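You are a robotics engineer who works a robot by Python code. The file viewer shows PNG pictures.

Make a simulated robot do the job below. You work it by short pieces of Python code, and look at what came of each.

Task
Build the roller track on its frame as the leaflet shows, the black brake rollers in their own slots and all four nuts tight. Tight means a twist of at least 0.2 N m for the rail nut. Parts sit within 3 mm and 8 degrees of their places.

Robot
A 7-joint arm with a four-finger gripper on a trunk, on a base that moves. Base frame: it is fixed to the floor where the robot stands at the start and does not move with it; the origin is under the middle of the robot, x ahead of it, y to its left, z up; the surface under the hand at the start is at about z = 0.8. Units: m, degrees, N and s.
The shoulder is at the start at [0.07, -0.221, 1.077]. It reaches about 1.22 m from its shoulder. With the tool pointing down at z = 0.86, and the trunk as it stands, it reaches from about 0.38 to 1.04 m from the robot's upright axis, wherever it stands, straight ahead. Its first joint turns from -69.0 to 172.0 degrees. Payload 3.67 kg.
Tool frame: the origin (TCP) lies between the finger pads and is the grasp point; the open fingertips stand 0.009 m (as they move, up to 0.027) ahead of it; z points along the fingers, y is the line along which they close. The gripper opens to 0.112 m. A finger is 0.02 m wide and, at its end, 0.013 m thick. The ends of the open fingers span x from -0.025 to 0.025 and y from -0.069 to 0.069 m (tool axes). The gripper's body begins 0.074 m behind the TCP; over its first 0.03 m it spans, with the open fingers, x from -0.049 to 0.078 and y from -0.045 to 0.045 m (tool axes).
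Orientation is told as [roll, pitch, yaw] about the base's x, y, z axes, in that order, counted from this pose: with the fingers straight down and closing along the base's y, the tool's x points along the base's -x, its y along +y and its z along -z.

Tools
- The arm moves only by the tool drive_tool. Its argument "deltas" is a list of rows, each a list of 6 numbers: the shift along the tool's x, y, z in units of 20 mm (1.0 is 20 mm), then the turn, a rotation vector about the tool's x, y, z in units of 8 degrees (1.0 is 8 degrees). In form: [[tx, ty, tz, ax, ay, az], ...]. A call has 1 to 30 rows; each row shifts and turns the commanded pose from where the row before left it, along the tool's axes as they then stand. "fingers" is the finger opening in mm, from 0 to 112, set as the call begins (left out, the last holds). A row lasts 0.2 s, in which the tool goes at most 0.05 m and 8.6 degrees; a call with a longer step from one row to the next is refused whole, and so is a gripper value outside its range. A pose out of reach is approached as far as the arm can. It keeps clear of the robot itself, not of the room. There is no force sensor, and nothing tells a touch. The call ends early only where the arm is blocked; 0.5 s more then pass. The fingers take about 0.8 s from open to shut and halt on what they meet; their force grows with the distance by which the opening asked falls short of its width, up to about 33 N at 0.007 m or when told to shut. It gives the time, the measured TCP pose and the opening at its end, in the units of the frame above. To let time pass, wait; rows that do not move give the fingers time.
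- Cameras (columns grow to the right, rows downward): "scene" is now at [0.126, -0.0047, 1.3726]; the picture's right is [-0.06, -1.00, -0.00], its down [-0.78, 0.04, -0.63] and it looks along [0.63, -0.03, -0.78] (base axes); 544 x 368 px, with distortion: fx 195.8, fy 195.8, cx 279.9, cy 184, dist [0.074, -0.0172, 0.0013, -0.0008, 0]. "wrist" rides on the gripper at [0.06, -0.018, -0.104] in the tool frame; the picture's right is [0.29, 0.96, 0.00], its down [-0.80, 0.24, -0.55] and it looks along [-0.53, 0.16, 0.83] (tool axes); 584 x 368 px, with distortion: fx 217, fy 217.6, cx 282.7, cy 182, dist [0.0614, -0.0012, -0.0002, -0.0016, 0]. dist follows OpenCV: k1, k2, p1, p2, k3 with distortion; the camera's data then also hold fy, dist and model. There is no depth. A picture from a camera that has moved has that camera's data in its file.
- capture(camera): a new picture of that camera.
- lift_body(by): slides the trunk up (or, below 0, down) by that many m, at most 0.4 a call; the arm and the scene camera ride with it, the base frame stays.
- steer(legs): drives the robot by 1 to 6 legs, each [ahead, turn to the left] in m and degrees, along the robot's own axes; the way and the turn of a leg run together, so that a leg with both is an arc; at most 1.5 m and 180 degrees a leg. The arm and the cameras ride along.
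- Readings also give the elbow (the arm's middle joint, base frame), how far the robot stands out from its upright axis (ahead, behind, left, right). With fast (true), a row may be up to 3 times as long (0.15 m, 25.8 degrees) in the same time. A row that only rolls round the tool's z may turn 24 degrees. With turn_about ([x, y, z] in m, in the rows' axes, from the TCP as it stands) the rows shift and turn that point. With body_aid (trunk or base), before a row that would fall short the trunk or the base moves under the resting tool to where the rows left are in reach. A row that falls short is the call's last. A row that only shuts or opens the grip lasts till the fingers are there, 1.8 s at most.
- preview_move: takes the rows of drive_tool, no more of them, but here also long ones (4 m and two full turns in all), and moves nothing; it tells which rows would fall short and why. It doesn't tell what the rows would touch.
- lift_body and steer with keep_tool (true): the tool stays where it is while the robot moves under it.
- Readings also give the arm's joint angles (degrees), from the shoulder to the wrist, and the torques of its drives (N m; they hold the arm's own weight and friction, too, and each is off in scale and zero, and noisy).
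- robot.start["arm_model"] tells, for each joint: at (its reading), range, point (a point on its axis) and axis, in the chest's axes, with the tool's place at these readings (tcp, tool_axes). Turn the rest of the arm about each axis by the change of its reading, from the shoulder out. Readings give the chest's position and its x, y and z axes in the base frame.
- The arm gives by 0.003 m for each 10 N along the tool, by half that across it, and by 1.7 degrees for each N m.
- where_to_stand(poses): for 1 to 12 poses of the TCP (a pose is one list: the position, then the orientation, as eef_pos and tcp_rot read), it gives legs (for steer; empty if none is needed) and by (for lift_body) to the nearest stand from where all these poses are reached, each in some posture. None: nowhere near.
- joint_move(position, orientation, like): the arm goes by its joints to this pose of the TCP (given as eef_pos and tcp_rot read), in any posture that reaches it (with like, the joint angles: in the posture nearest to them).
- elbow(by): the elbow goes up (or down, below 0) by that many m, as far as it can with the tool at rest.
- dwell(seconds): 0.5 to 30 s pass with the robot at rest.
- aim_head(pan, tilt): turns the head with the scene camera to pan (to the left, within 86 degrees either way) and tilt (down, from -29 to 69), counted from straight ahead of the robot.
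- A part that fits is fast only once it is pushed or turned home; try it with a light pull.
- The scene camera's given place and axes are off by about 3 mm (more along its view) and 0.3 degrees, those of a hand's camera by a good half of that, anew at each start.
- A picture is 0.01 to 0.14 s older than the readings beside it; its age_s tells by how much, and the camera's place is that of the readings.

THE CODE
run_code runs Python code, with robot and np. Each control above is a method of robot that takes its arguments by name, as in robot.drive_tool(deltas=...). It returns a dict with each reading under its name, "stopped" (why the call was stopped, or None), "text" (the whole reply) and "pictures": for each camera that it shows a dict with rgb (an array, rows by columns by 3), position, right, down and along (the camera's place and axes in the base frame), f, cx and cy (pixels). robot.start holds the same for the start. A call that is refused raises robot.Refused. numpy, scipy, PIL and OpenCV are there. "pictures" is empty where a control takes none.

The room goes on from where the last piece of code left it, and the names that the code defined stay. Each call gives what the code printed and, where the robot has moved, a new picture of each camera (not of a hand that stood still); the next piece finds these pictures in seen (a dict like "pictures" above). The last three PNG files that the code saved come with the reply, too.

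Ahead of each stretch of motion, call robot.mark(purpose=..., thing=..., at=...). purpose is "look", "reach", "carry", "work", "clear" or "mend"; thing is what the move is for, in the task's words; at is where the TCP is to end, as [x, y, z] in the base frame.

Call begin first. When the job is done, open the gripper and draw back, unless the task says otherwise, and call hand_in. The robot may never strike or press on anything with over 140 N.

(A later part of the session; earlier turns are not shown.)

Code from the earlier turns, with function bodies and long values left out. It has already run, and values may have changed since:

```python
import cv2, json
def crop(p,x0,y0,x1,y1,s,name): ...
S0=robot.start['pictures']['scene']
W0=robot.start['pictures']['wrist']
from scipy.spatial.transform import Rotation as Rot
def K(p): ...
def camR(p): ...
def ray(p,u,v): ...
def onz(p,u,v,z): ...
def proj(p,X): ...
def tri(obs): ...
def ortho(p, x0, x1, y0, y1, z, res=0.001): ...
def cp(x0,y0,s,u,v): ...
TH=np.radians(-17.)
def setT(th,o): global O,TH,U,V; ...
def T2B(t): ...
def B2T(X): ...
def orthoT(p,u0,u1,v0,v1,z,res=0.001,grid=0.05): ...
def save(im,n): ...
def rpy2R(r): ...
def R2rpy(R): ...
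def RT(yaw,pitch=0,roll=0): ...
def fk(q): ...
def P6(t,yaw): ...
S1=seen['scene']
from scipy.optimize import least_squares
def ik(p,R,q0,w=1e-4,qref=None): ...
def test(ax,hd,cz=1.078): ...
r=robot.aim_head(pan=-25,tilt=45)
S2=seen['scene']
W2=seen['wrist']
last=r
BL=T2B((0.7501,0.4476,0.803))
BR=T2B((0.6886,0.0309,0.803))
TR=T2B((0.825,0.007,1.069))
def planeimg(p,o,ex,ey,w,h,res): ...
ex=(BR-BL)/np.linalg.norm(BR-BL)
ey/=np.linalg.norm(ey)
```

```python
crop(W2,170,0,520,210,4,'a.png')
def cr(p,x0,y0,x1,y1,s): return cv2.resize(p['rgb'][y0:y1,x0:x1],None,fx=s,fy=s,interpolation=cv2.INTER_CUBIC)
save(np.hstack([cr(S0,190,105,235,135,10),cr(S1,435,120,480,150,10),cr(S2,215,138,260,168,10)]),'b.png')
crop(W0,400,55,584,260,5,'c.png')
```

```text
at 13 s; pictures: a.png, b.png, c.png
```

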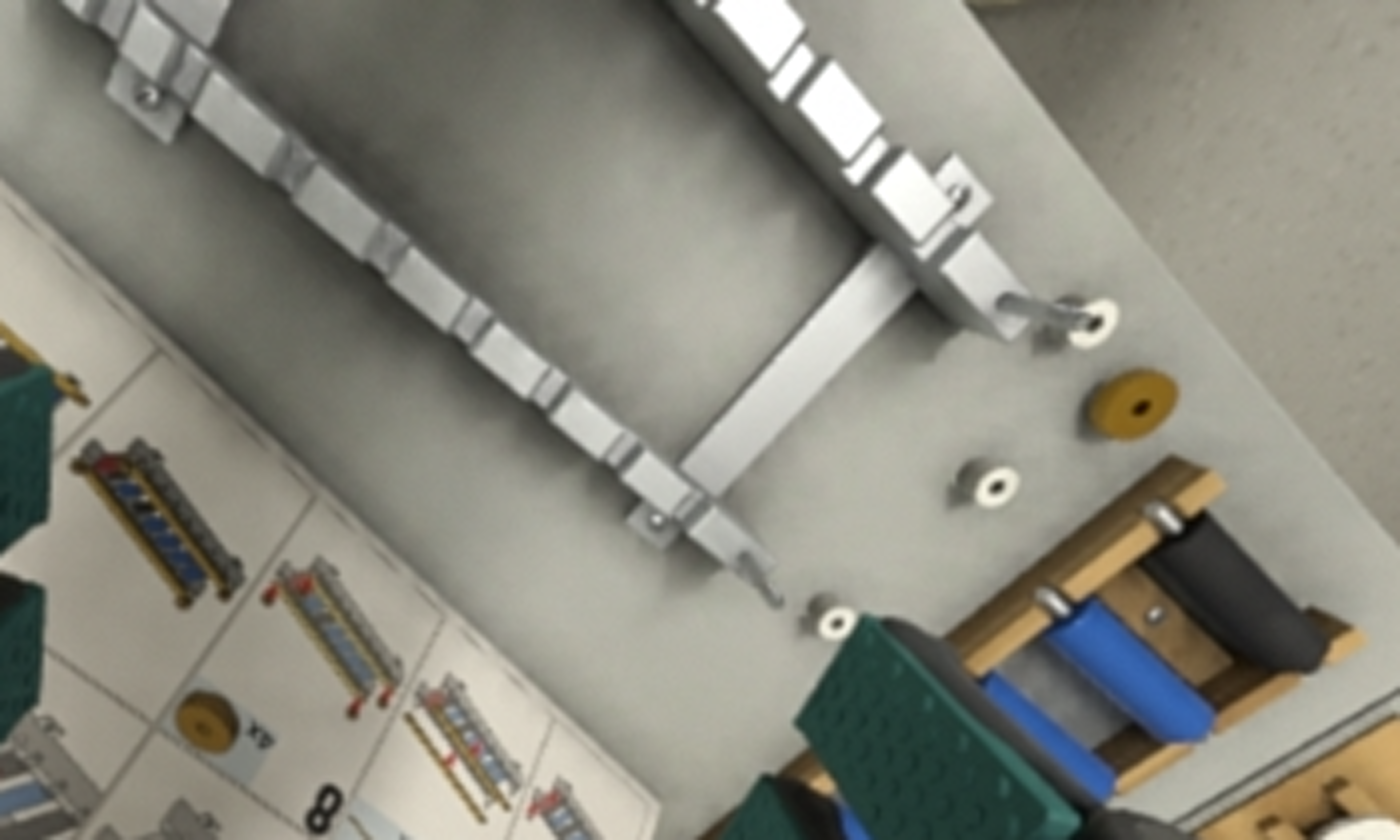

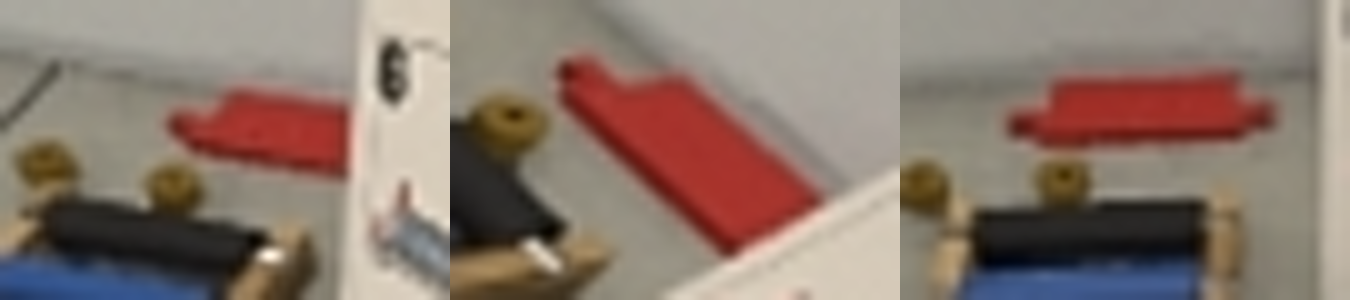

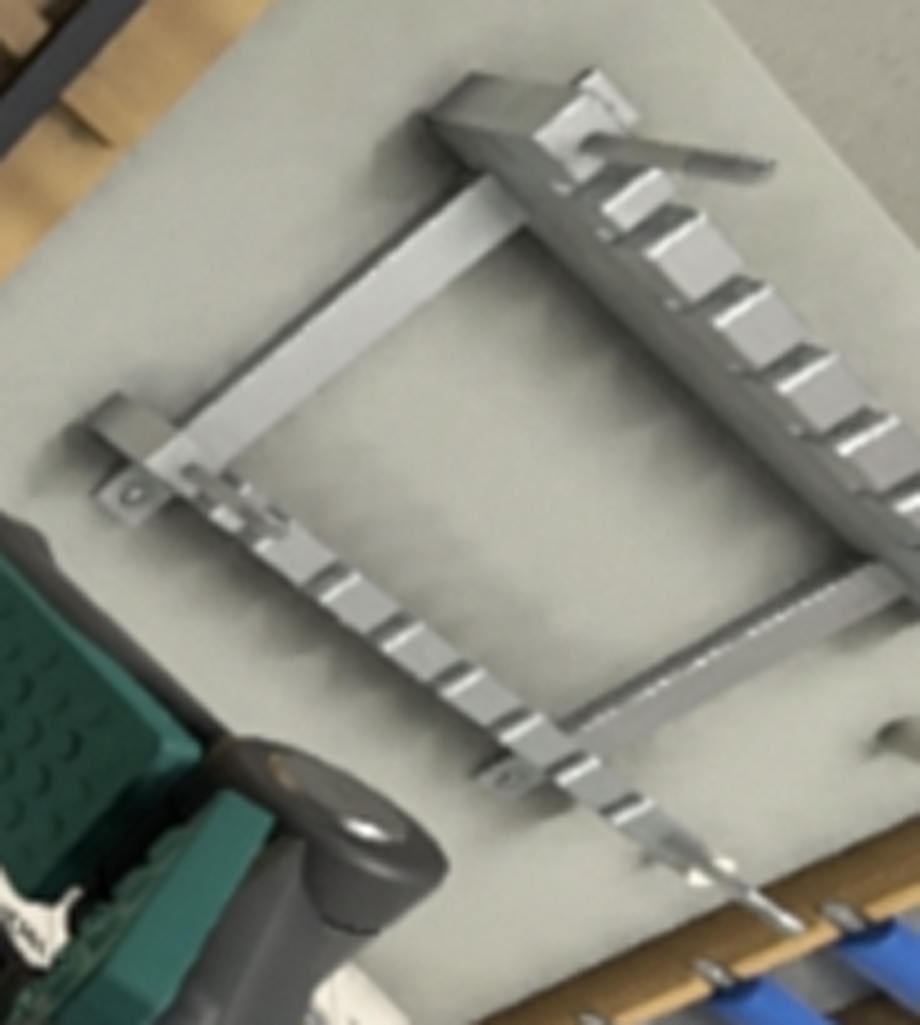

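```python
LOG=[]
def grab(r,name=None):
    global last
    last=r
    pics=r.get('pictures') or {}
    if 'wrist' not in pics: pics=dict(pics);pics.update(robot.capture(camera='wrist')['pictures'])
    w=dict(pics['wrist']);w['tcp']=np.array(r['eef_pos']);w['R']=rpy2R(r['tcp_rot']);w['opening']=r['opening'];w['q']=r['joint angles'];w['name']=name;w['cmd']=CMD.copy()
    LOG.append(w);return w
def pose6(r):
    e=R2rpy(rpy2R(r['tcp_rot']));return np.r_[B2T(r['eef_pos']),e[2]-np.degrees(TH),e[1],e[0]]
# a pose is [u,v,z,yaw,pitch,roll] in table axes
def PR(c): return T2B(c[:3]),RT(c[3],c[4],c[5])
def full(w,prev):
    w=list(w);return np.array(w+list(prev[len(w):]),float)
def plan(wps,start=None,acc=2.5):
    c=(CMD if start is None else start).copy();P=[c];Vm=[];B=[]
    for w in wps:
        o=w[1] if isinstance(w,tuple) else {}
        p=full(w[0] if isinstance(w,tuple) else w,P[-1]);P.append(p);Vm.append(o.get('v',0.23));B.append(o.get('b',0.03))
    pts=[P[0]];vs=[Vm[0]]
    def L(a,b): return max(np.linalg.norm((b-a)[:3]),np.linalg.norm((b-a)[3:])/180,1e-9)
    cur=P[0]
    for i in range(1,len(P)):
        if i<len(P)-1 and B[i-1]>0:
            l0,l1=L(P[i-1],P[i]),L(P[i],P[i+1]);a=P[i]+(P[i-1]-P[i])*min(B[i-1]/l0,0.5);b=P[i]+(P[i+1]-P[i])*min(B[i-1]/l1,0.5)
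        else: a=b=P[i]
        for t in np.linspace(0,1,101)[1:]: pts.append(cur+(a-cur)*t);vs.append(Vm[i-1])
        if a is not b:
            for t in np.linspace(0,1,41)[1:]: pts.append((1-t)**2*a+2*t*(1-t)*P[i]+t*t*b);vs.append(Vm[i-1]*(1-t)+Vm[i]*t)
        cur=b
    pts=np.array(pts);vs=np.array(vs);d=np.diff(pts,axis=0)
    dp=np.linalg.norm(d[:,:3],axis=1);da=np.linalg.norm(d[:,3:],axis=1)
    ds=np.maximum(np.maximum(dp/0.235,da/40.),1e-9);lim=np.minimum(1,ds/np.maximum(dp/vs[1:],1e-12))
    s=np.r_[0,np.minimum(lim[:-1],lim[1:]),0]
    for i in range(1,len(s)): s[i]=min(s[i],np.sqrt(s[i-1]**2+2*acc*ds[i-1]))
    for i in range(len(s)-2,-1,-1): s[i]=min(s[i],np.sqrt(s[i+1]**2+2*acc*ds[i]))
    t=np.r_[0,np.cumsum(ds/np.maximum((s[:-1]+s[1:])/2,1e-6))]
    n=max(1,int(np.ceil(t[-1]/0.2-1e-6)));ts=np.linspace(0,t[-1],n+1)
    return np.stack([np.interp(ts,t,pts[:,k]) for k in range(6)],1)
def rows_of(path):
    rows=[]
    for a,b in zip(path[:-1],path[1:]):
        pa,Ra=PR(a);pb,Rb=PR(b)
        rows.append([float(x) for x in np.r_[Ra.T@(pb-pa)/0.02,np.degrees(Rot.from_matrix(Ra.T@Rb).as_rotvec())/8]])
    return rows
def show(r):
    m=pose6(r);e=m-CMD;e[3]=(e[3]+180)%360-180
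    print('t=%.1f'%r['clock'],'at',np.round(m[:3],4),np.round(m[3:],1),'err mm',np.round(e[:3]*1000,1),np.round(e[3:],1),'open',r['opening'],'stop',r['stopped'],'\n   q',r['joint angles'],'tau',r['joint torques'],'chest z',r['chest position'][2])
def go(wps,fingers=None,name=None,pre=0,post=0,**kw):
    global CMD
    path=plan(wps);rows=[[0.]*6]*pre+rows_of(path)+[[0.]*6]*post
    if fingers is not None: kw['fingers']=fingers
    for i in range(0,len(rows),30):
        r=robot.drive_tool(deltas=rows[i:i+30],**kw)
        if r['stopped']:
            print('STOPPED',r['text']);CMD=path[-1].copy();show(r);grab(r,name);raise RuntimeError('stopped')
    CMD=path[-1].copy();show(r);return grab(r,name)
def grip(f,n=1,name=None):
    r=robot.drive_tool(deltas=[[0.]*6]*n,fingers=f);show(r)
    if r['stopped']: print(r['text'])
    return grab(r,name)
def pv(wps,start=None):
    rows=rows_of(plan(wps,start));print(len(rows),robot.preview_move(deltas=rows[:30])['text'])
def mark(p,t,at): robot.mark(purpose=p,thing=t,at=[float(x) for x in np.round(T2B(at[:3]),4)])
CMD=pose6(last);print(CMD)
w=dict(W2);w.update(tcp=np.array(last['eef_pos']),R=rpy2R(last['tcp_rot']),opening=0.112,q=last['joint angles'],name='w2',cmd=CMD.copy());LOG.append(w)
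def triT(obs):
    X,e=tri(obs);return B2T(X),e
a=lambda u,v:(S2,*cp(200,85,5,u,v));b=lambda u,v:(W2,*cp(170,0,4,u,v))
print('spacer1',triT([a(310,512),b(835,622)]))
print('spacer2',triT([a(310,593),b(996,487)]))
print('spacer3',triT([a(349,651),b(1095,322)]))
print('nut',triT([a(285,651),b(1141,408)]))
print('axle black',triT([a(217,633),b(1163,516)]))
print('axle blue1',triT([a(220,578),b(1053,603)]))
print('stud FL top',triT([a(401,448),b(779,601)]))
print('stud FL foot',triT([a(403,491),b(745,558)]))
pv([[0.56,0.30,1.0,-15,0,0],[0.54,0.55,0.92,-90]])
```

```text
[ 0.6226  0.2108  1.0795 20.3     0.     -0.1   ]
spacer1 (array([0.6138, 0.4263, 0.8162]), [array([0.04, 0.03]), array([0.03, 0.11])])
spacer2 (array([0.5333, 0.429 , 0.8141]), [array([-0.28, -0.23]), array([-0.17, -0.78])])
spacer3 (array([0.4767, 0.4022, 0.8157]), [array([-0.21, -0.14]), array([-0.11, -0.61])])
nut (array([0.4826, 0.4472, 0.8131]), [array([-0.2 , -0.16]), array([-0.11, -0.57])])
axle black (array([0.5011, 0.4952, 0.8149]), [array([-0.14, -0.13]), array([-0.09, -0.4 ])])
axle blue1 (array([0.5504, 0.4948, 0.8168]), [array([-0.04, -0.04]), array([-0.03, -0.11])])
stud FL top (array([0.612 , 0.3547, 0.8834]), [array([-0.34, -0.31]), array([-0.27, -1.14])])
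stud FL foot (array([0.6124, 0.3543, 0.8385]), [array([-0.64, -0.53]), array([-0.47, -1.93])])
16 would fall short: row 14 (row 14: the arm would meet the robot's body; short by 0.027 m and 8.0 degrees; another posture of the arm reaches the last pose; with body_aid the robot looks for a place from which the rows are in reach)
at 13 s; pictures: scene, wrist
```

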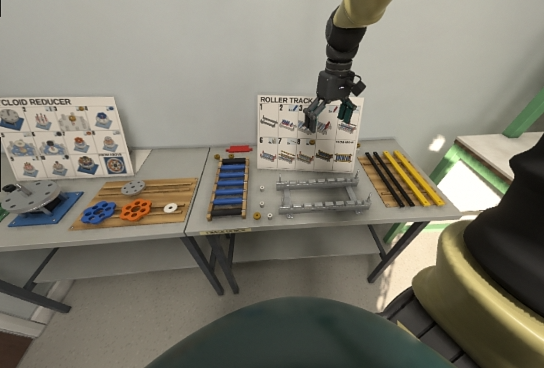

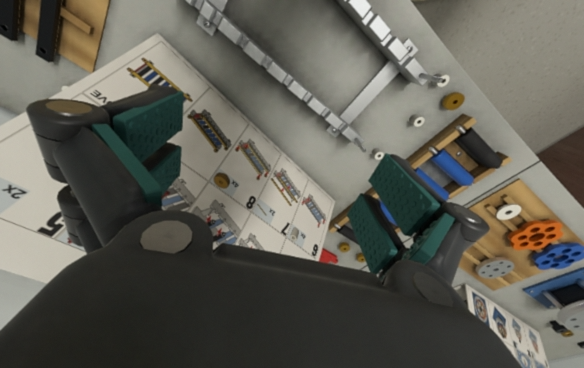

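```python
for y in (90,-90):
  for u in (0.50,0.55,0.65,0.79):
    print(y,u,end=' ');pv([[0.56,0.30,1.0,0,0,0],[u,0.55,0.92,y],[u,0.55,0.835,y]])
for t in ([0.48,0.447,0.83,0],[0.83,0.63,0.83,0],[0.88,0.53,0.85,0],[0.49,0.05,0.9,0],[0.49,0.35,0.9,0],[0.64,-0.21,0.84,0],[0.87,-0.06,0.83,0]):
    print(t,end=' ');pv([[0.56,0.30,1.0,0,0,0],t[:2]+[0.95,t[3]],t])
```

```text
90 0.5 18 every row is in reach
90 0.55 18 every row is in reach
90 0.65 18 every row is in reach
90 0.79 18 every row is in reach
-90 0.5 18 would fall short: row 10 (row 10: the arm would meet the robot's body; short by 0.012 m and 4.0 degrees; another posture of the arm reaches the last pose; with body_aid the robot looks for a place from which the rows are in reach)
-90 0.55 18 would fall short: row 10 (row 10: the arm would meet the robot's body; short by 0.009 m and 3.0 degrees; another posture of the arm reaches the last pose; with body_aid the robot looks for a place from which the rows are in reach)
-90 0.65 18 would fall short: row 11 (row 11: the arm would meet the robot's body; short by 0.011 m and 3.0 degrees; another posture of the arm reaches the last pose; with body_aid the robot looks for a place from which the rows are in reach)
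-90 0.79 18 every row is in reach
[0.48, 0.447, 0.83, 0] 12 every row is in reach
[0.83, 0.63, 0.83, 0] 17 every row is in reach
[0.88, 0.53, 0.85, 0] 16 every row is in reach
[0.49, 0.05, 0.9, 0] 12 every row is in reach
[0.49, 0.35, 0.9, 0] 9 every row is in reach
[0.64, -0.21, 0.84, 0] 18 every row is in reach
[0.87, -0.06, 0.83, 0] 18 every row is in reach
at 13 s; pictures: scene, wrist
```

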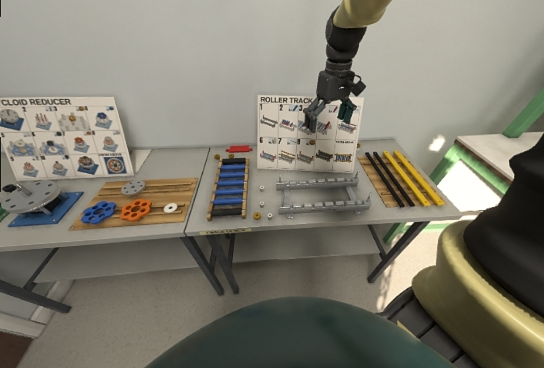

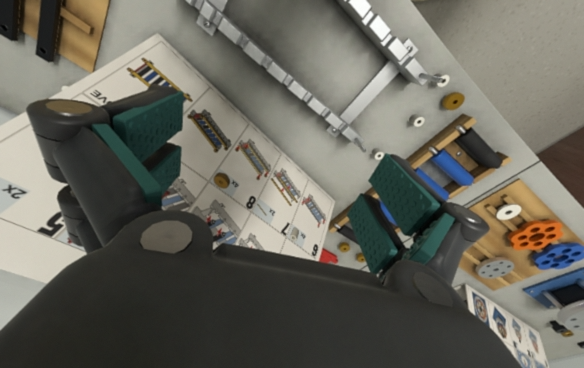

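```python
mark("reach","first blue roller",(0.55,0.55,0.92))
w=go([[0.55,0.27,0.99,25,0,0]],name='frame1')
crop(w,0,0,584,300,2.5,'a.png')
save(orthoT(w,0.44,0.66,0.02,0.48,0.84,0.0003,0.02),'b.png')
```

```text
t=14.6 at [0.5487 0.2699 0.9904] [24.8 -0.1  0.2] err mm [-1.3 -0.1  0.4] [-0.2 -0.1  0.2] open 0.112 stop None 
   q [167.2, 5.8, -10.5, 129.4, -5.3, -37.0, -11.8] tau [22.38, -5.98, 2.35, -10.8, -0.04, -0.3, -0.01] chest z 1.0763
at 15 s; pictures: scene, wrist, a.png, b.png
```

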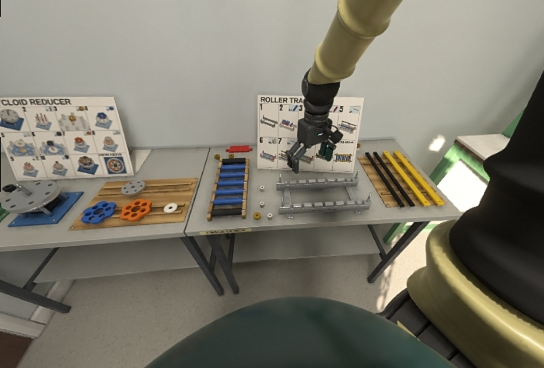

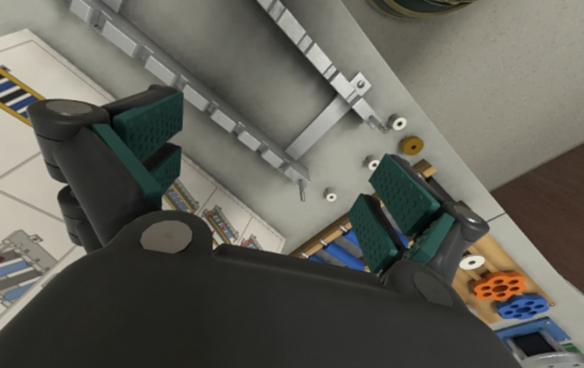

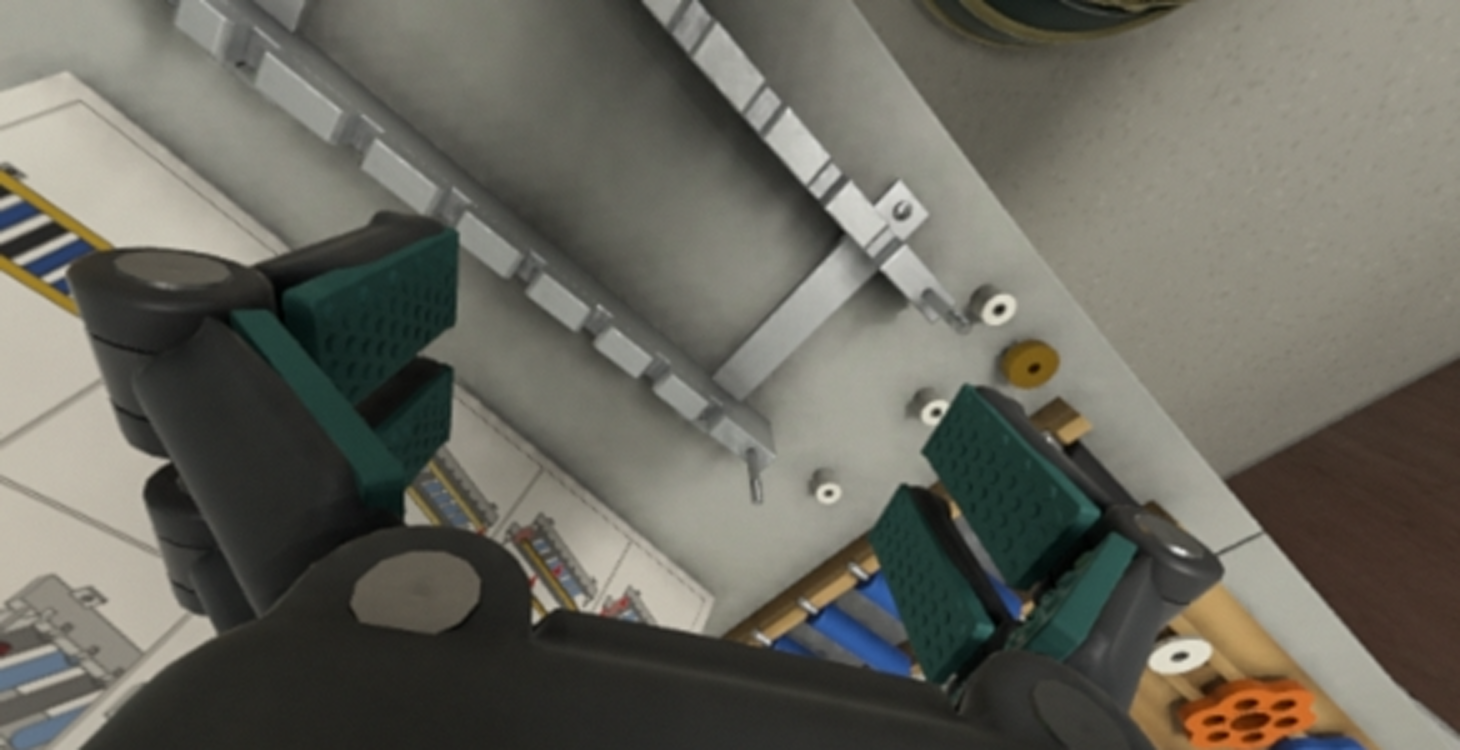

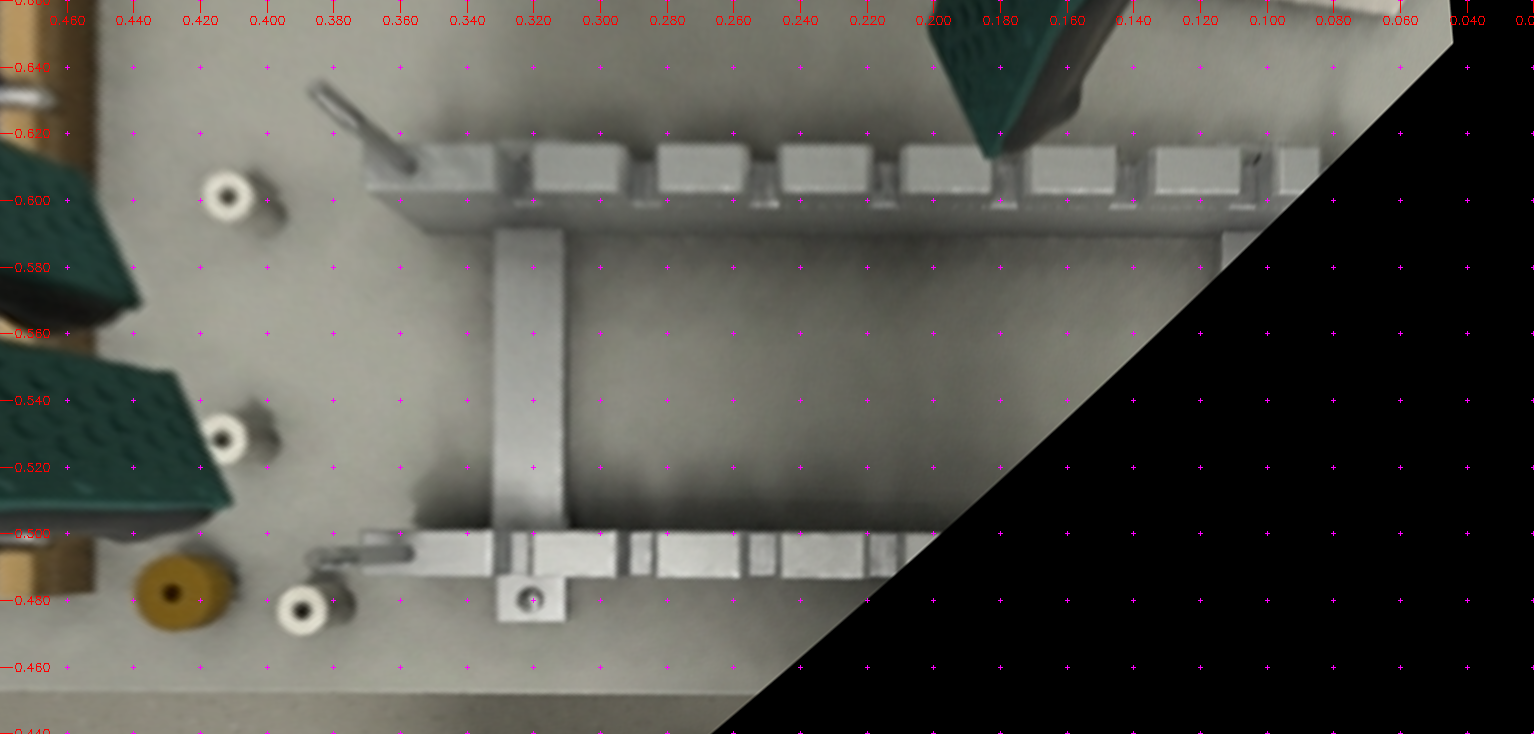

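```python
w=go([([0.55,0.45,0.95,70],dict(b=0.08)),[0.551,0.553,0.895,90,0,0]],fingers=38,name='rack1')
crop(w,0,0,584,300,2.5,'a.png')
save(orthoT(w,0.44,0.82,0.44,0.68,0.82,0.0004,0.02),'b.png')
```

```text
t=17.4 at [0.5509 0.5539 0.8964] [89.9 -0.2  0.2] err mm [-0.1  0.9  1.4] [-0.1 -0.2  0.2] open 0.0376 stop None 
   q [147.2, 0.5, 20.2, 116.5, -20.0, -34.2, -35.9] tau [32.98, 5.72, 4.17, -9.69, 0.0, -0.17, -0.07] chest z 1.0763
at 17 s; pictures: scene, wrist, a.png, b.png
```

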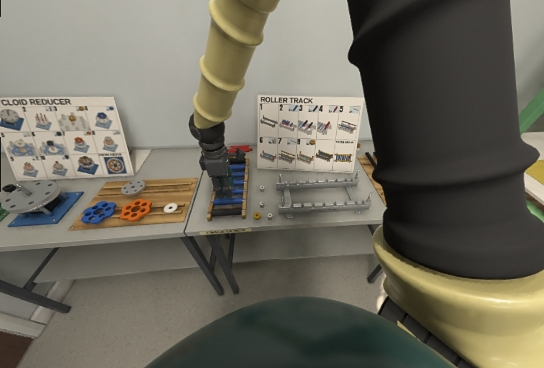

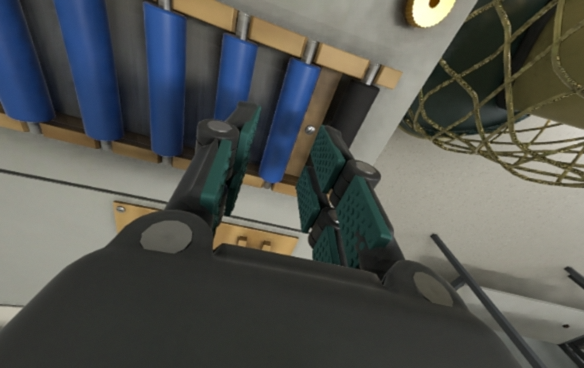

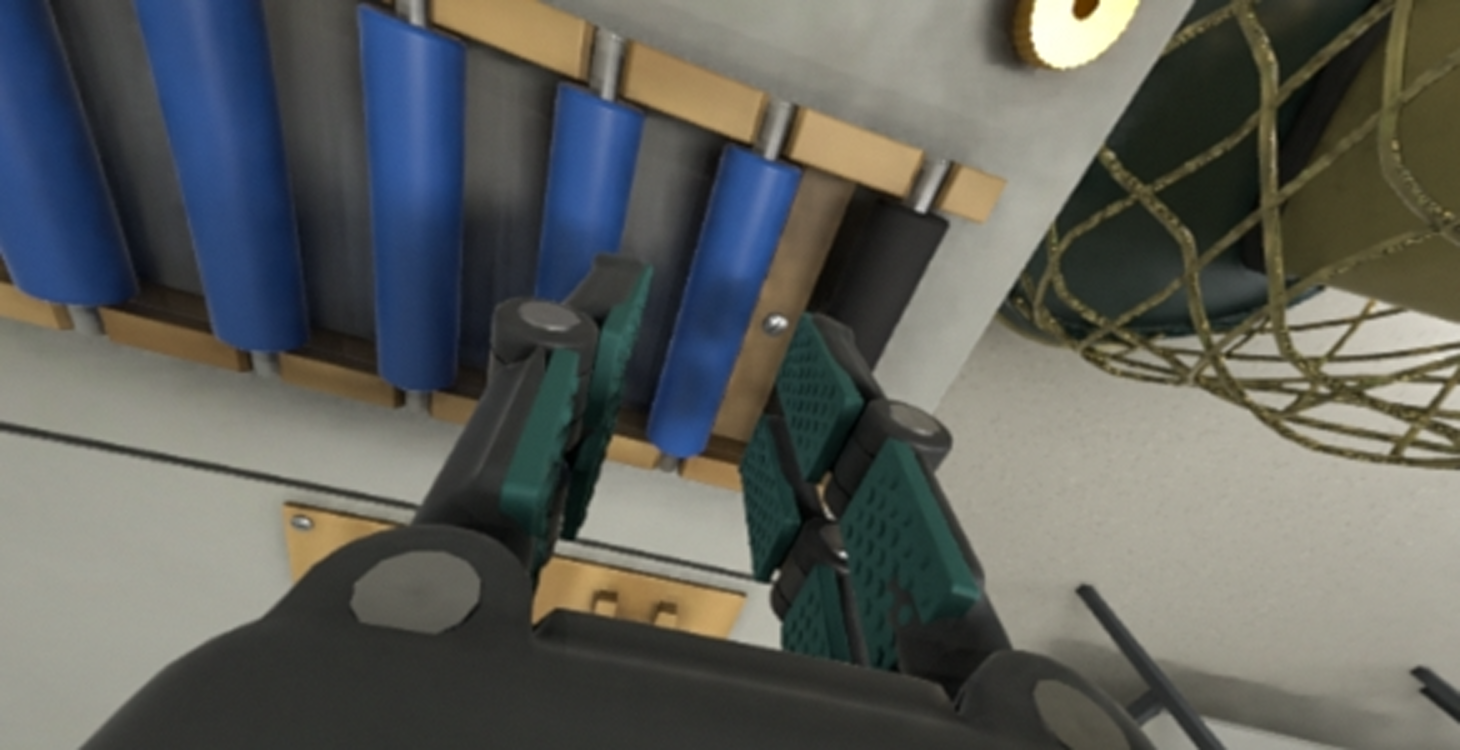

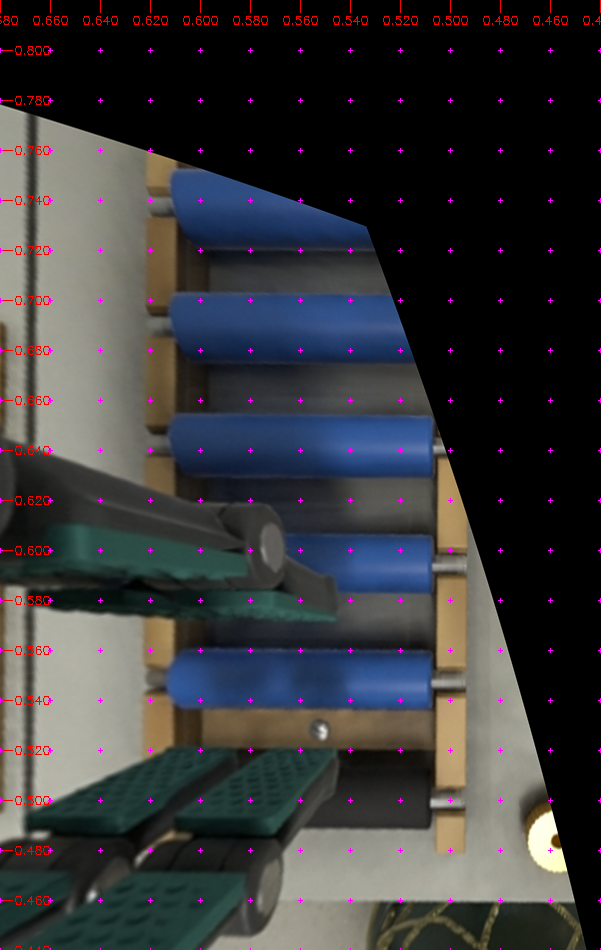

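```python
def zoom(p,cx,cy,hw=15,hh=None,s=12,pts=None,gam=1.0):
    hh=hh or hw;im=p['rgb'];x0=int(round(cx))-hw;y0=int(round(cy))-hh
    M=np.array([[s,0,-x0*s+s/2-.5],[0,s,-y0*s+s/2-.5]],float)
    o=cv2.warpAffine(im,M,((2*hw+1)*s,(2*hh+1)*s),flags=cv2.INTER_CUBIC)
    if gam!=1: o=(255*(o/255.)**gam).astype(np.uint8)
    st=5 if s>=8 else 10 if s>=4 else 20
    for x in range(x0,x0+2*hw+1):
        if x%st==0:
            X=int((x-x0)*s+s/2);cv2.line(o,(X,0),(X,6),(255,0,0),1);cv2.putText(o,str(x),(X-12,18),0,0.38,(255,0,0),1)
    for y in range(y0,y0+2*hh+1):
        if y%st==0:
            Y=int((y-y0)*s+s/2);cv2.line(o,(0,Y),(6,Y),(255,0,0),1);cv2.putText(o,str(y),(8,Y+4),0,0.38,(255,0,0),1)
    if pts is not None:
        for q in np.atleast_2d(pts):
            if np.all(np.abs(q)<5000): cv2.circle(o,(int(round(((q[0]-x0)*s+s/2-.5)*16)),int(round(((q[1]-y0)*s+s/2-.5)*16))),20,(255,0,255),-1,cv2.LINE_AA,4)
    return o
def tile(ims,n):
    h=max(i.shape[0] for i in ims);w_=max(i.shape[1] for i in ims);rows=[]
    ims=[np.pad(i,((0,h-i.shape[0]+3),(0,w_-i.shape[1]+3),(0,0))) for i in ims]
    while len(ims)%n: ims.append(np.zeros_like(ims[0]))
    return np.vstack([np.hstack(ims[i:i+n]) for i in range(0,len(ims),n)])
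for w in LOG:
    Rt=w['R'];print(w['name'],Rt.T@(w['position']-w['tcp']),(Rt.T@camR(w)).T.ravel())
A,B,C=LOG[:3]
print('nut',triT([(A,*cp(170,0,4,1141,408)),(B,*cp(0,0,2.5,1034,368)),(C,*cp(0,0,2.5,1085,5))]))
print('nut AB',triT([(A,*cp(170,0,4,1141,408)),(B,*cp(0,0,2.5,1034,368))]))
print('screw',triT([(A,*cp(170,0,4,1156,614)),(C,*cp(0,0,2.5,775,323))]))
print('axle1 end',triT([(A,*cp(170,0,4,1042,594)),(C,*cp(0,0,2.5,783,106))]))
print('axle0 end',triT([(A,*cp(170,0,4,1152,507)),(C,*cp(0,0,2.5,939,164))]))
print('board screw',triT([(S2,*cp(0,0,1,193,181)),(C,*cp(0,0,2.5,301,521))]))
def toolpts(w,P): return w['tcp']+np.atleast_2d(P)@w['R'].T
def padpts(w,z):
    h=w['opening']/2;return proj(w,toolpts(w,[[x,y,z] for y in(-h,h) for x in (0.025,0.005,-0.005,-0.025)]))
save(tile([zoom(B,175,135,45,55,6,padpts(B,0.009)),zoom(B,375,190,45,55,6,padpts(B,0.009))],2),'a.png')
save(zoom(C,280,160,70,70,7,padpts(C,0.026),0.7),'b.png')
```

```text
w2 [ 0.0589 -0.0175 -0.1027] [ 0.2875  0.9578 -0.0005 -0.7971  0.2389 -0.5546 -0.5311  0.1598  0.8321]
frame1 [ 0.0589 -0.0164 -0.1023] [ 0.2854  0.9584  0.0021 -0.7983  0.239  -0.5528 -0.5303  0.1561  0.8333]
rack1 [ 0.0575 -0.0179 -0.1014] [ 0.2855  0.9584 -0.0008 -0.7986  0.2375 -0.5531 -0.5299  0.1585  0.8331]
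nut (array([0.4795, 0.4541, 0.8071]), [array([ 1.78, -0.52]), array([-0.22, -0.19]), array([-2.48, -1.65])])
nut AB (array([0.479 , 0.4604, 0.7982]), [array([0.6 , 0.25]), array([-0.61, -0.38])])
screw (array([0.5231, 0.5603, 0.7923]), [array([ 0.84, -0.34]), array([-1.15, -0.66])])
axle1 end (array([0.5481, 0.4949, 0.8084]), [array([ 1.26, -0.78]), array([-2.79, -1.31])])
axle0 end (array([0.4982, 0.4951, 0.8089]), [array([ 2.01, -0.76]), array([-2.93, -1.96])])
board screw (array([0.7052, 0.7205, 0.7877]), [array([-0.24, -0.39]), array([ 1.61, -1.07])])
at 17 s; pictures: a.png, b.png
```

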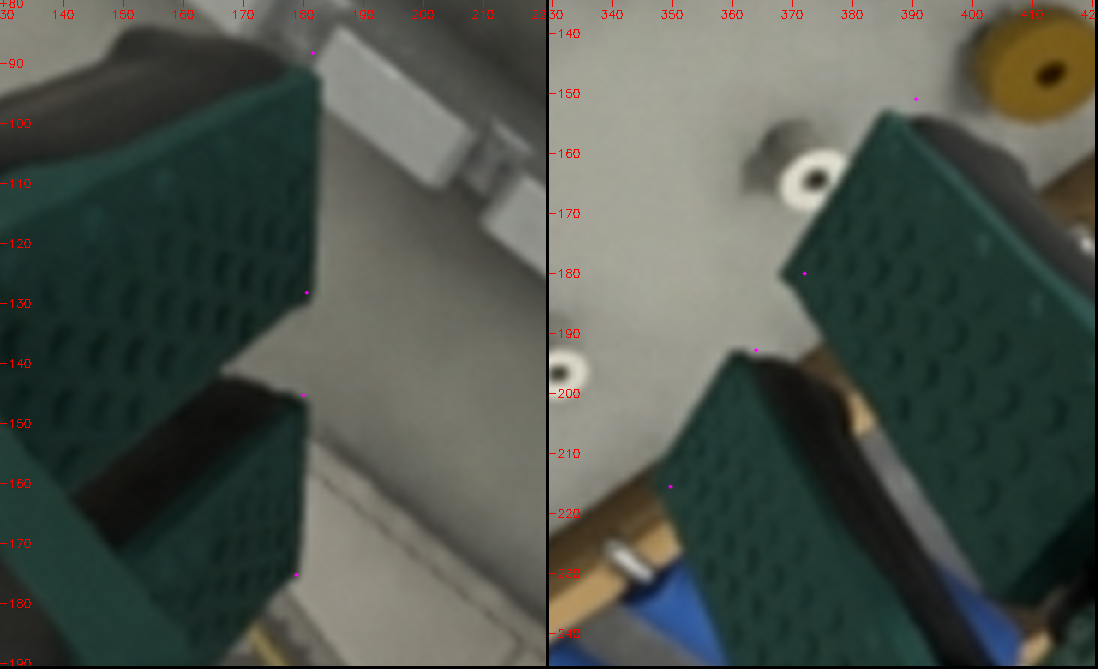

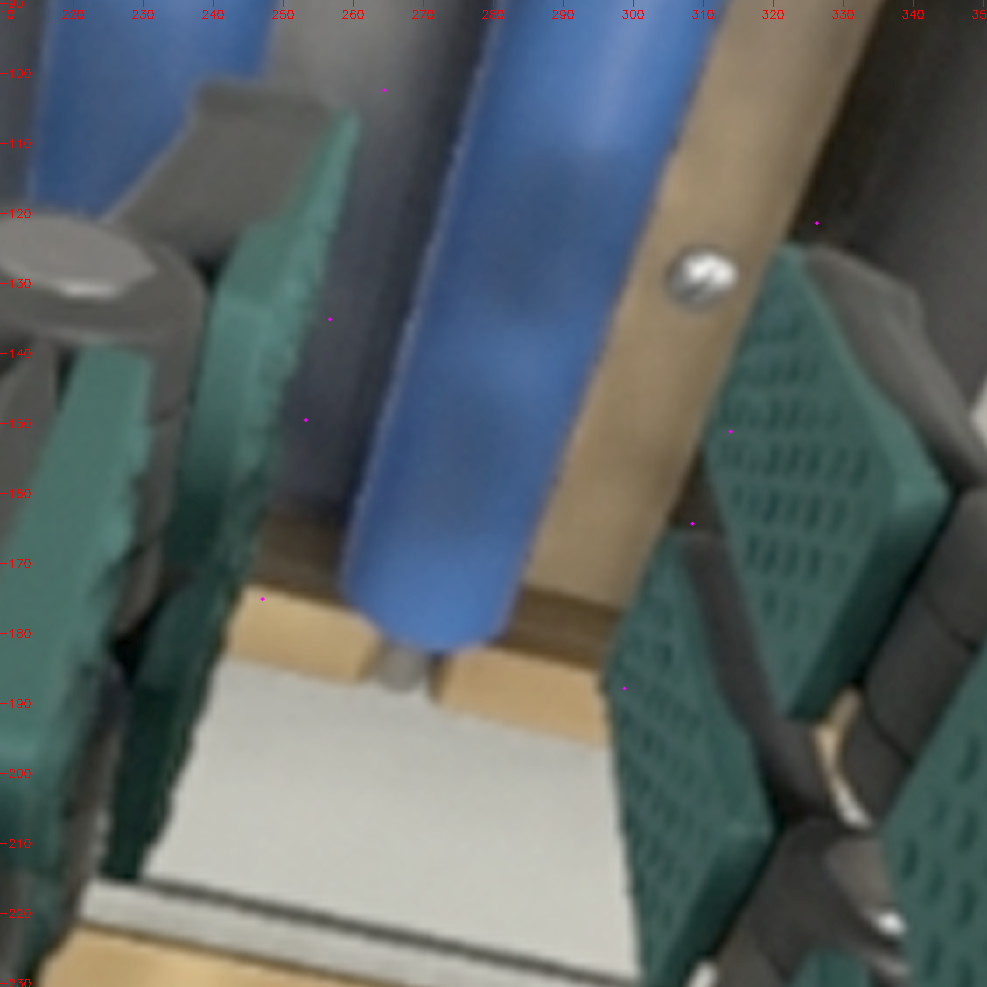

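```python
def blob(p,u,v,rad=3.0,dark=True,it=4):
    g=cv2.cvtColor(p['rgb'],cv2.COLOR_RGB2GRAY).astype(np.float32)
    for _ in range(it):
        s=4;n=int(rad*s);xs=np.arange(-n,n+1)/s;X,Y=np.meshgrid(xs,xs)
        pa=cv2.remap(g,(X+u).astype(np.float32),(Y+v).astype(np.float32),cv2.INTER_CUBIC,borderMode=cv2.BORDER_REPLICATE)
        m=np.hypot(X,Y)<=rad
        if not dark: pa=-pa
        lo=pa[m].min();hi=np.percentile(pa[m],80);wt=np.clip(lo+0.7*(hi-lo)-pa,0,None)*m
        u+=(wt*X).sum()/wt.sum();v+=(wt*Y).sum()/wt.sum()
    return float(u),float(v)
OBS={}
def ob(n,p,u,v,s=0.4): OBS.setdefault(n,[]).append((p,u,v,s))
for n,pa,pb in [('sp1',(835,622),(827,492)),('sp2',(996,487),(935,411)),('sp3',(1095,322),(998,309)),('nut1',(1141,408),(1034,368))]:
    ob(n,A,*blob(A,*cp(170,0,4,*pa),3.2),0.25);ob(n,B,*blob(B,*cp(0,0,2.5,*pb),3.5),0.25)
print({k:[(round(o[1],2),round(o[2],2)) for o in v] for k,v in OBS.items()})
save(tile([zoom(C,428,12,25,20,8),zoom(A,458,140,25,20,8),zoom(C,312,50,25,20,8),zoom(C,375,75,25,20,8),zoom(B,420,165,25,20,8),zoom(A,465,122,25,20,8),zoom(B,335,238,25,20,8),zoom(C,243,22,25,20,8),zoom(C,395,80,25,20,8)],3),'a.png')
```

```text
{'sp1': [(378.86, 155.39), (331.07, 196.81)], 'sp2': [(418.81, 121.35), (375.03, 165.21)], 'sp3': [(442.85, 80.37), (399.27, 123.39)], 'nut1': [(454.88, 101.54), (413.21, 146.93)]}
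at 17 s; pictures: a.png
```

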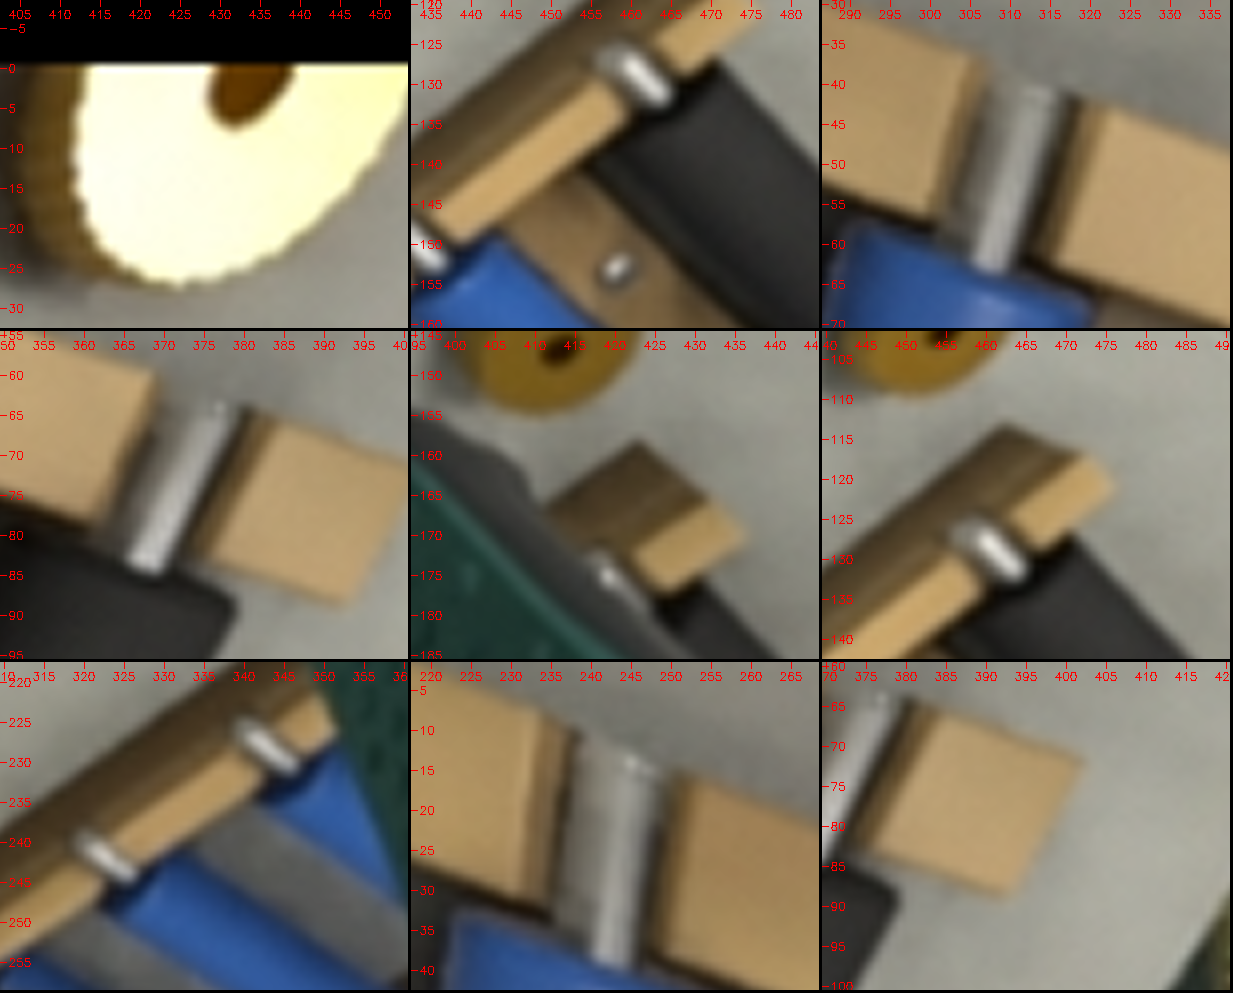

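```python
ob('nut1',C,434,-0.3,0.8)
for p,a_,b_ in ((C,(402.3,72),(393,89.2)),(A,(472.3,116.7),(476.3,121.2)),(B,(432,165.3),(436.5,170))):
    ob('rko',p,*a_,0.5);ob('rki',p,*b_,0.5)
ob('rscrew',A,458.2,153.4,0.5);ob('rscrew',C,309.9,129.2,0.5)
RM0=np.array([[0.2862,0.9582,0.0],[-0.798,0.2385,-0.5535],[-0.5304,0.1584,0.8328]]).T
u_,s_,vt_=np.linalg.svd(RM0);RM0=u_@vt_;PM0=np.array([0.0586,-0.017,-0.1024])
KW=K(A);DW=np.array(A['dist'],float)
def projc(c):
    x=c[:,0]/c[:,2];y=c[:,1]/c[:,2];r2=x*x+y*y;k1,k2,p1,p2,k3=DW;f=1+k1*r2+k2*r2*r2
    return np.stack([(x*f+2*p1*x*y+p2*(r2+2*x*x))*KW[0,0]+KW[0,2],(y*f+p1*(r2+2*y*y)+2*p2*x*y)*KW[1,1]+KW[1,2]],1)
def toolpose(w):
    # mean of the TCP reading and the pose implied by the camera's data
    R2=camR(w)@RM0.T;R=Rot.from_matrix([w['R'],R2]).mean().as_matrix()
    return (w['tcp']+w['position']-R@PM0)/2,R
PADS=[(0.112,-1,0.025,182.7,91.5),(0.112,-1,0.005,181.7,130),(0.112,-1,-0.005,181,146),(0.112,-1,-0.025,179.8,175),(0.112,1,0.025,385.8,152.7),(0.112,1,0.005,368,180.2),(0.112,1,-0.005,360.5,193),(0.112,1,-0.025,346.5,214.5),
(0.038,-1,0.025,260.8,105.5),(0.038,1,0.025,321,124.3),(0.038,1,0.005,310,152),(0.038,1,-0.005,304.5,166),(0.038,1,-0.025,295.5,187)]
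def bundle(verbose=True):
    views=[];names=[k for k in OBS if len(OBS[k])>1]
    for k in names:
        for o in OBS[k]:
            if not any(o[0] is v for v in views): views.append(o[0])
    TP=[toolpose(v) for v in views];X0=np.array([tri([o[:3] for o in OBS[k]])[0] for k in names])
    nv=len(views);vi=lambda p:[i for i,v in enumerate(views) if v is p][0]
    idx=[(j,vi(o[0]),o[1],o[2],o[3]) for j,k in enumerate(names) for o in OBS[k]];idx=np.array(idx);J=idx[:,0].astype(int);I=idx[:,1].astype(int)
    def f(x):
        pm=PM0+x[:3]*1e-3;Rm=Rot.from_rotvec(np.radians(x[3:6])).as_matrix()@RM0
        z112,z38,xo,xi,dh=x[6:11];dv=x[11:11+6*nv].reshape(nv,6);X=X0+x[11+6*nv:].reshape(-1,3)*1e-3
        Rv=np.array([Rot.from_rotvec(np.radians(d[3:])).as_matrix()@t[1] for d,t in zip(dv,TP)]);pv_=np.array([t[0] for t in TP])+dv[:,:3]*1e-3
        c=(np.einsum('ni,nij->nj',X[J]-pv_[I],Rv[I])-pm)@Rm
        res=[((projc(c)-idx[:,2:4])/idx[:,4:5]).ravel()]
        Pp=np.array([[np.sign(px)*(abs(px)+(xo if abs(px)>0.01 else xi)*1e-3),s*(o/2+dh*1e-3),(0.009+z112*1e-3) if o>0.1 else (0.026+z38*1e-3)] for o,s,px,_,_ in PADS])
        res.append(((projc((Pp-pm)@Rm)-np.array([p[3:] for p in PADS]))/0.6).ravel())
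        res+= [x[:3]/2,x[3:6]/0.2,[z112/0.5,z38/3,xo/1,xi/1,dh/1],(dv/np.array([.5,.5,.5,.08,.08,.08])).ravel()]
        return np.concatenate(res)
    s=least_squares(f,np.zeros(11+6*nv+X0.size),loss='soft_l1',f_scale=1.5);x=s.x
    global PM,RM,PT
    PM=PM0+x[:3]*1e-3;RM=Rot.from_rotvec(np.radians(x[3:6])).as_matrix()@RM0
    PT={k:B2T(X0[j]+x[11+6*nv+3*j:][:3]*1e-3) for j,k in enumerate(names)}
    dv=x[11:11+6*nv].reshape(nv,6)
    for v,d,t in zip(views,dv,TP): v['fit']=(t[0]+d[:3]*1e-3,Rot.from_rotvec(np.radians(d[3:])).as_matrix()@t[1])
    if verbose:
        sd=np.sqrt(np.diag(np.linalg.inv(s.jac.T@s.jac)))
        print('mount',PM,x[3:6],'sd',sd[:6],'pads',x[6:11],'rms',np.sqrt(np.mean(s.fun[:2*len(idx)]**2)))
        print('pad res',np.round(s.fun[2*len(idx):2*len(idx)+2*len(PADS)]*0.6,1))
        for v,d in zip(views,dv): print(v['name'],np.round(d,2))
        for j,k in enumerate(names): print(k,PT[k],np.round(sd[11+6*nv+3*j:][:3],1))
def cal(w):
    p,R=w.get('fit') or toolpose(w);o=dict(w);Rc=R@RM
    o.update(position=p+R@PM,right=Rc[:,0],down=Rc[:,1],along=Rc[:,2],tcp=p,R=R);return o
bundle()
```

```text
mount [ 0.0608 -0.0167 -0.1048] [-0.1084  0.0492 -0.1307] sd [0.538  0.4058 0.8429 0.1572 0.1741 0.1032] pads [ 0.0991  0.7669 -0.262   0.0595  0.0627] rms 0.5152537072084415
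pad res [ 0.2  0.1 -0.  -0.5 -0.   0.4 -0.1  0.1  0.1 -0.2  0.4 -0.   0.1 -0.3  0.5  0.1 -0.2  0.3 -0.1 -0.  -0.4  0.3 -0.1 -0.9 -0.2  0.4]
w2 [-0.31  0.48  0.31  0.1   0.04  0.04]
frame1 [ 0.39 -0.69 -0.3  -0.07 -0.02 -0.04]
rack1 [-0.05  0.11 -0.01  0.    0.   -0.01]
sp1 [0.61   0.4315 0.8141] [1.4 1.8 2.9]
sp2 [0.5289 0.4365 0.8116] [1.2 2.8 4.1]
sp3 [0.4717 0.4079 0.8119] [0.7 2.2 3.4]
nut1 [0.4777 0.4512 0.8128] [0.7 0.7 1.5]
rko [0.4761 0.4913 0.8194] [0.8 0.7 1.7]
rki [0.4761 0.5032 0.8197] [0.8 0.8 1.7]
rscrew [0.5213 0.5565 0.8   ] [0.7 1.4 3. ]
at 17 s; pictures: none, as the robot has not moved
```

```python
def samp(im,uv): return cv2.remap(im,uv[...,0].astype(np.float32),uv[...,1].astype(np.float32),cv2.INTER_CUBIC,borderMode=cv2.BORDER_REPLICATE)
def findedges(p,P,Tn,rng=2.5,thr=6,chan=None,pol=None):
    # P: 3D points (base), Tn: 3D tangents; returns image points, normals, validity
    uv=proj(p,P);t=proj(p,P+Tn*1e-4)-uv;t/=np.linalg.norm(t,axis=1,keepdims=True);n=np.stack([-t[:,1],t[:,0]],1)
    im=p['rgb'].astype(np.float32)
    if chan is not None: im=chan(im)
    s=np.arange(-rng-0.5,rng+0.51,0.125)
    pr=sum(samp(im,uv[:,None]+n[:,None]*s[None,:,None]+t[:,None]*k) for k in(-.7,0,.7))/3
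    g=pr[:,8:]-pr[:,:-8];sc=s[4:-4]
    if g.ndim==3: g=np.linalg.norm(g,axis=2)/np.sqrt(3)
    elif pol is None: g=np.abs(g)
    else: g=g*np.reshape(pol,(-1,1))
    k=g.argmax(1);m=g.max(1);off=np.zeros(len(k))
    for i in range(len(k)):
        sl=slice(max(k[i]-7,0),k[i]+8);wv=np.clip(g[i,sl]-0.6*m[i],0,None);off[i]=(wv*sc[sl]).sum()/max(wv.sum(),1e-9)
    H,W=im.shape[:2];ok=(m>thr)&(k>0)&(k<len(sc)-1)&(uv[:,0]>3)&(uv[:,0]<W-4)&(uv[:,1]>3)&(uv[:,1]<H-4)
    return uv+n*off[:,None],n,ok
def handmask(w,dil=5):
    # rough mask of the gripper in the hand camera
    m=np.zeros((368,584),np.uint8)
    cv2.fillPoly(m,[np.array([(0,330),(70,262),(110,250),(125,215),(165,208),(210,222),(216,243),(380,275),(400,258),(445,270),(460,300),(530,368),(0,368)],np.int32)],1)
    h=w['opening']/2;zt=ztip(w['opening'])
    for s in(-1,1):
        for x0,x1 in((0.004,0.026),(-0.026,-0.004)):
            for box in([(x,s*y,z) for x in(x0,x1) for y,z in((h,zt),(h+0.013,zt),(h,zt-0.04),(h+0.022,zt-0.05))],[(x,s*y,z) for x in(x0,x1) for y,z in((h,zt-0.04),(h+0.022,zt-0.035),(h+0.024,zt-0.05),(0.018,-0.072),(0.045,-0.072))]):
                uv=projc((np.array(box)-PM)@RM);cv2.fillConvexPoly(m,cv2.convexHull(uv.astype(np.int32)),1)
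    return cv2.dilate(m,np.ones((dil,dil),np.uint8))
def ztip(o):
    return float(np.interp(o,[0,0.02,0.038,0.06,0.08,0.1,0.112],[0.026,0.027,0.0268,0.025,0.021,0.0145,0.009]))
def efit(views,model,x0,sig,free=None,rngs=(3,2,1.5),thr=6,chan=None,usemask=True,show_=None):
    x0=np.array(x0,float);sig=np.array(sig,float);x=x0.copy()
    for rng in rngs:
        E=[]
        for p in views:
            mm=model(x,p);P,Tn=mm[:2];e,n,ok=findedges(p,P,Tn,rng,thr,chan,mm[2] if len(mm)>2 else None)
            if usemask and 'opening' in p:
                m=handmask(p);ij=np.clip(np.round(e).astype(int),0,[583,367]);ok&=m[ij[:,1],ij[:,0]]==0
            E.append((e,n,ok))
        def f(y):
            xx=x0+y*sig;return np.concatenate([(((proj(p,model(xx,p)[0])-e)*n).sum(1))[ok]/0.35 for p,(e,n,ok) in zip(views,E)]+[y])
        s=least_squares(f,(x-x0)/sig,loss='cauchy',f_scale=1.5,diff_step=None,x_scale='jac');x=x0+s.x*sig
    sd=np.sqrt(np.diag(np.linalg.pinv(s.jac.T@s.jac)))*sig
    print('  n',[int(e[2].sum()) for e in E],'med px',round(float(np.median(np.abs(s.fun[:-len(x)]))*0.35),2))
    return x,sd
def sil(a,d,r,o,ts):
    d=d/np.linalg.norm(d);w_=a-o;w_=w_-d*(w_@d);D=np.linalg.norm(w_);e1=w_/D;e2=np.cross(d,e1);out=[]
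    for s in(-1,1): out.append(a+np.outer(ts,d)+r*(-r/D*e1+s*np.sqrt(1-(r/D)**2)*e2))
    return np.vstack(out),np.tile(d,(2*len(ts),1))
def circ(c,ax,r,angs):
    ax=ax/np.linalg.norm(ax);e1=np.cross(ax,[0,0,1.]) if abs(ax[2])<0.9 else U-ax*(ax@U);e1=e1/np.linalg.norm(e1);e2=np.cross(e1,ax) if abs(ax[2])<0.9 else np.cross(ax,e1)
    an=np.radians(angs);return c+r*(np.outer(np.cos(an),e1)+np.outer(np.sin(an),e2)),np.outer(-np.sin(an),e1)+np.outer(np.cos(an),e2)
def cat(L): return np.vstack([l[0] for l in L]),np.vstack([l[1] for l in L])
def dirT(deg): return np.cos(np.radians(deg))*U+np.sin(np.radians(deg))*V
def rackmodel(x,p,ids=range(5)):
    u0,pitch,z,r,L,ang=x[:6];out=[]
    for i in ids:
        c=T2B((u0+pitch*i,x[6+i],z));d=dirT(90+ang)
        out.append(sil(c,d,r,p['position'],np.linspace(-0.042,0.042,22)))
        for s in(-1,1): out.append(circ(c+s*d*L/2,d,r,np.linspace(40,140,7)))
    return cat(out)
Cc=cal(C);Ac=cal(A);Bc=cal(B)
blue=lambda im:im[...,2]-im[...,0]
x,sd=efit([Cc,Ac,Bc],rackmodel,[0.546,0.048,0.816,0.012,0.1,0]+[0.554]*5,[.005,.002,.005,.002,.005,2]+[.005]*5,chan=blue,rngs=(5,3,2,1.5),thr=10);print(x,sd)
def overlay(p,P,s=2.5,box=(0,0,584,300),gam=1):
    o=cr(p,*box,s).copy()
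    if gam!=1: o=(255*(o/255.)**gam).astype(np.uint8)
    for q in proj(p,P):
        if np.all(np.abs(q)<3000): cv2.circle(o,(int(round(((q[0]-box[0]+.5)*s-.5)*16)),int(round(((q[1]-box[1]+.5)*s-.5)*16))),16,(255,0,255),-1,cv2.LINE_AA,4)
    return o
save(overlay(Cc,rackmodel(x,Cc)[0]),'a.png');RK=x
save(np.vstack([orthoT(Bc,0.46,0.64,0.02,0.40,0.843,0.00025,0.02),orthoT(Ac,0.46,0.64,0.02,0.40,0.843,0.00025,0.02)]),'b.png')
```

```text
n [160, 58, 68] med px 0.24
[ 0.5459  0.0492  0.8131  0.012   0.1043 -0.4247  0.5571  0.557   0.5568  0.5565  0.556 ] [0.0001 0.0001 0.0004 0.     0.0003 0.0681 0.0002 0.0002 0.0002 0.0002 0.0002]
at 17 s; pictures: a.png, b.png
```

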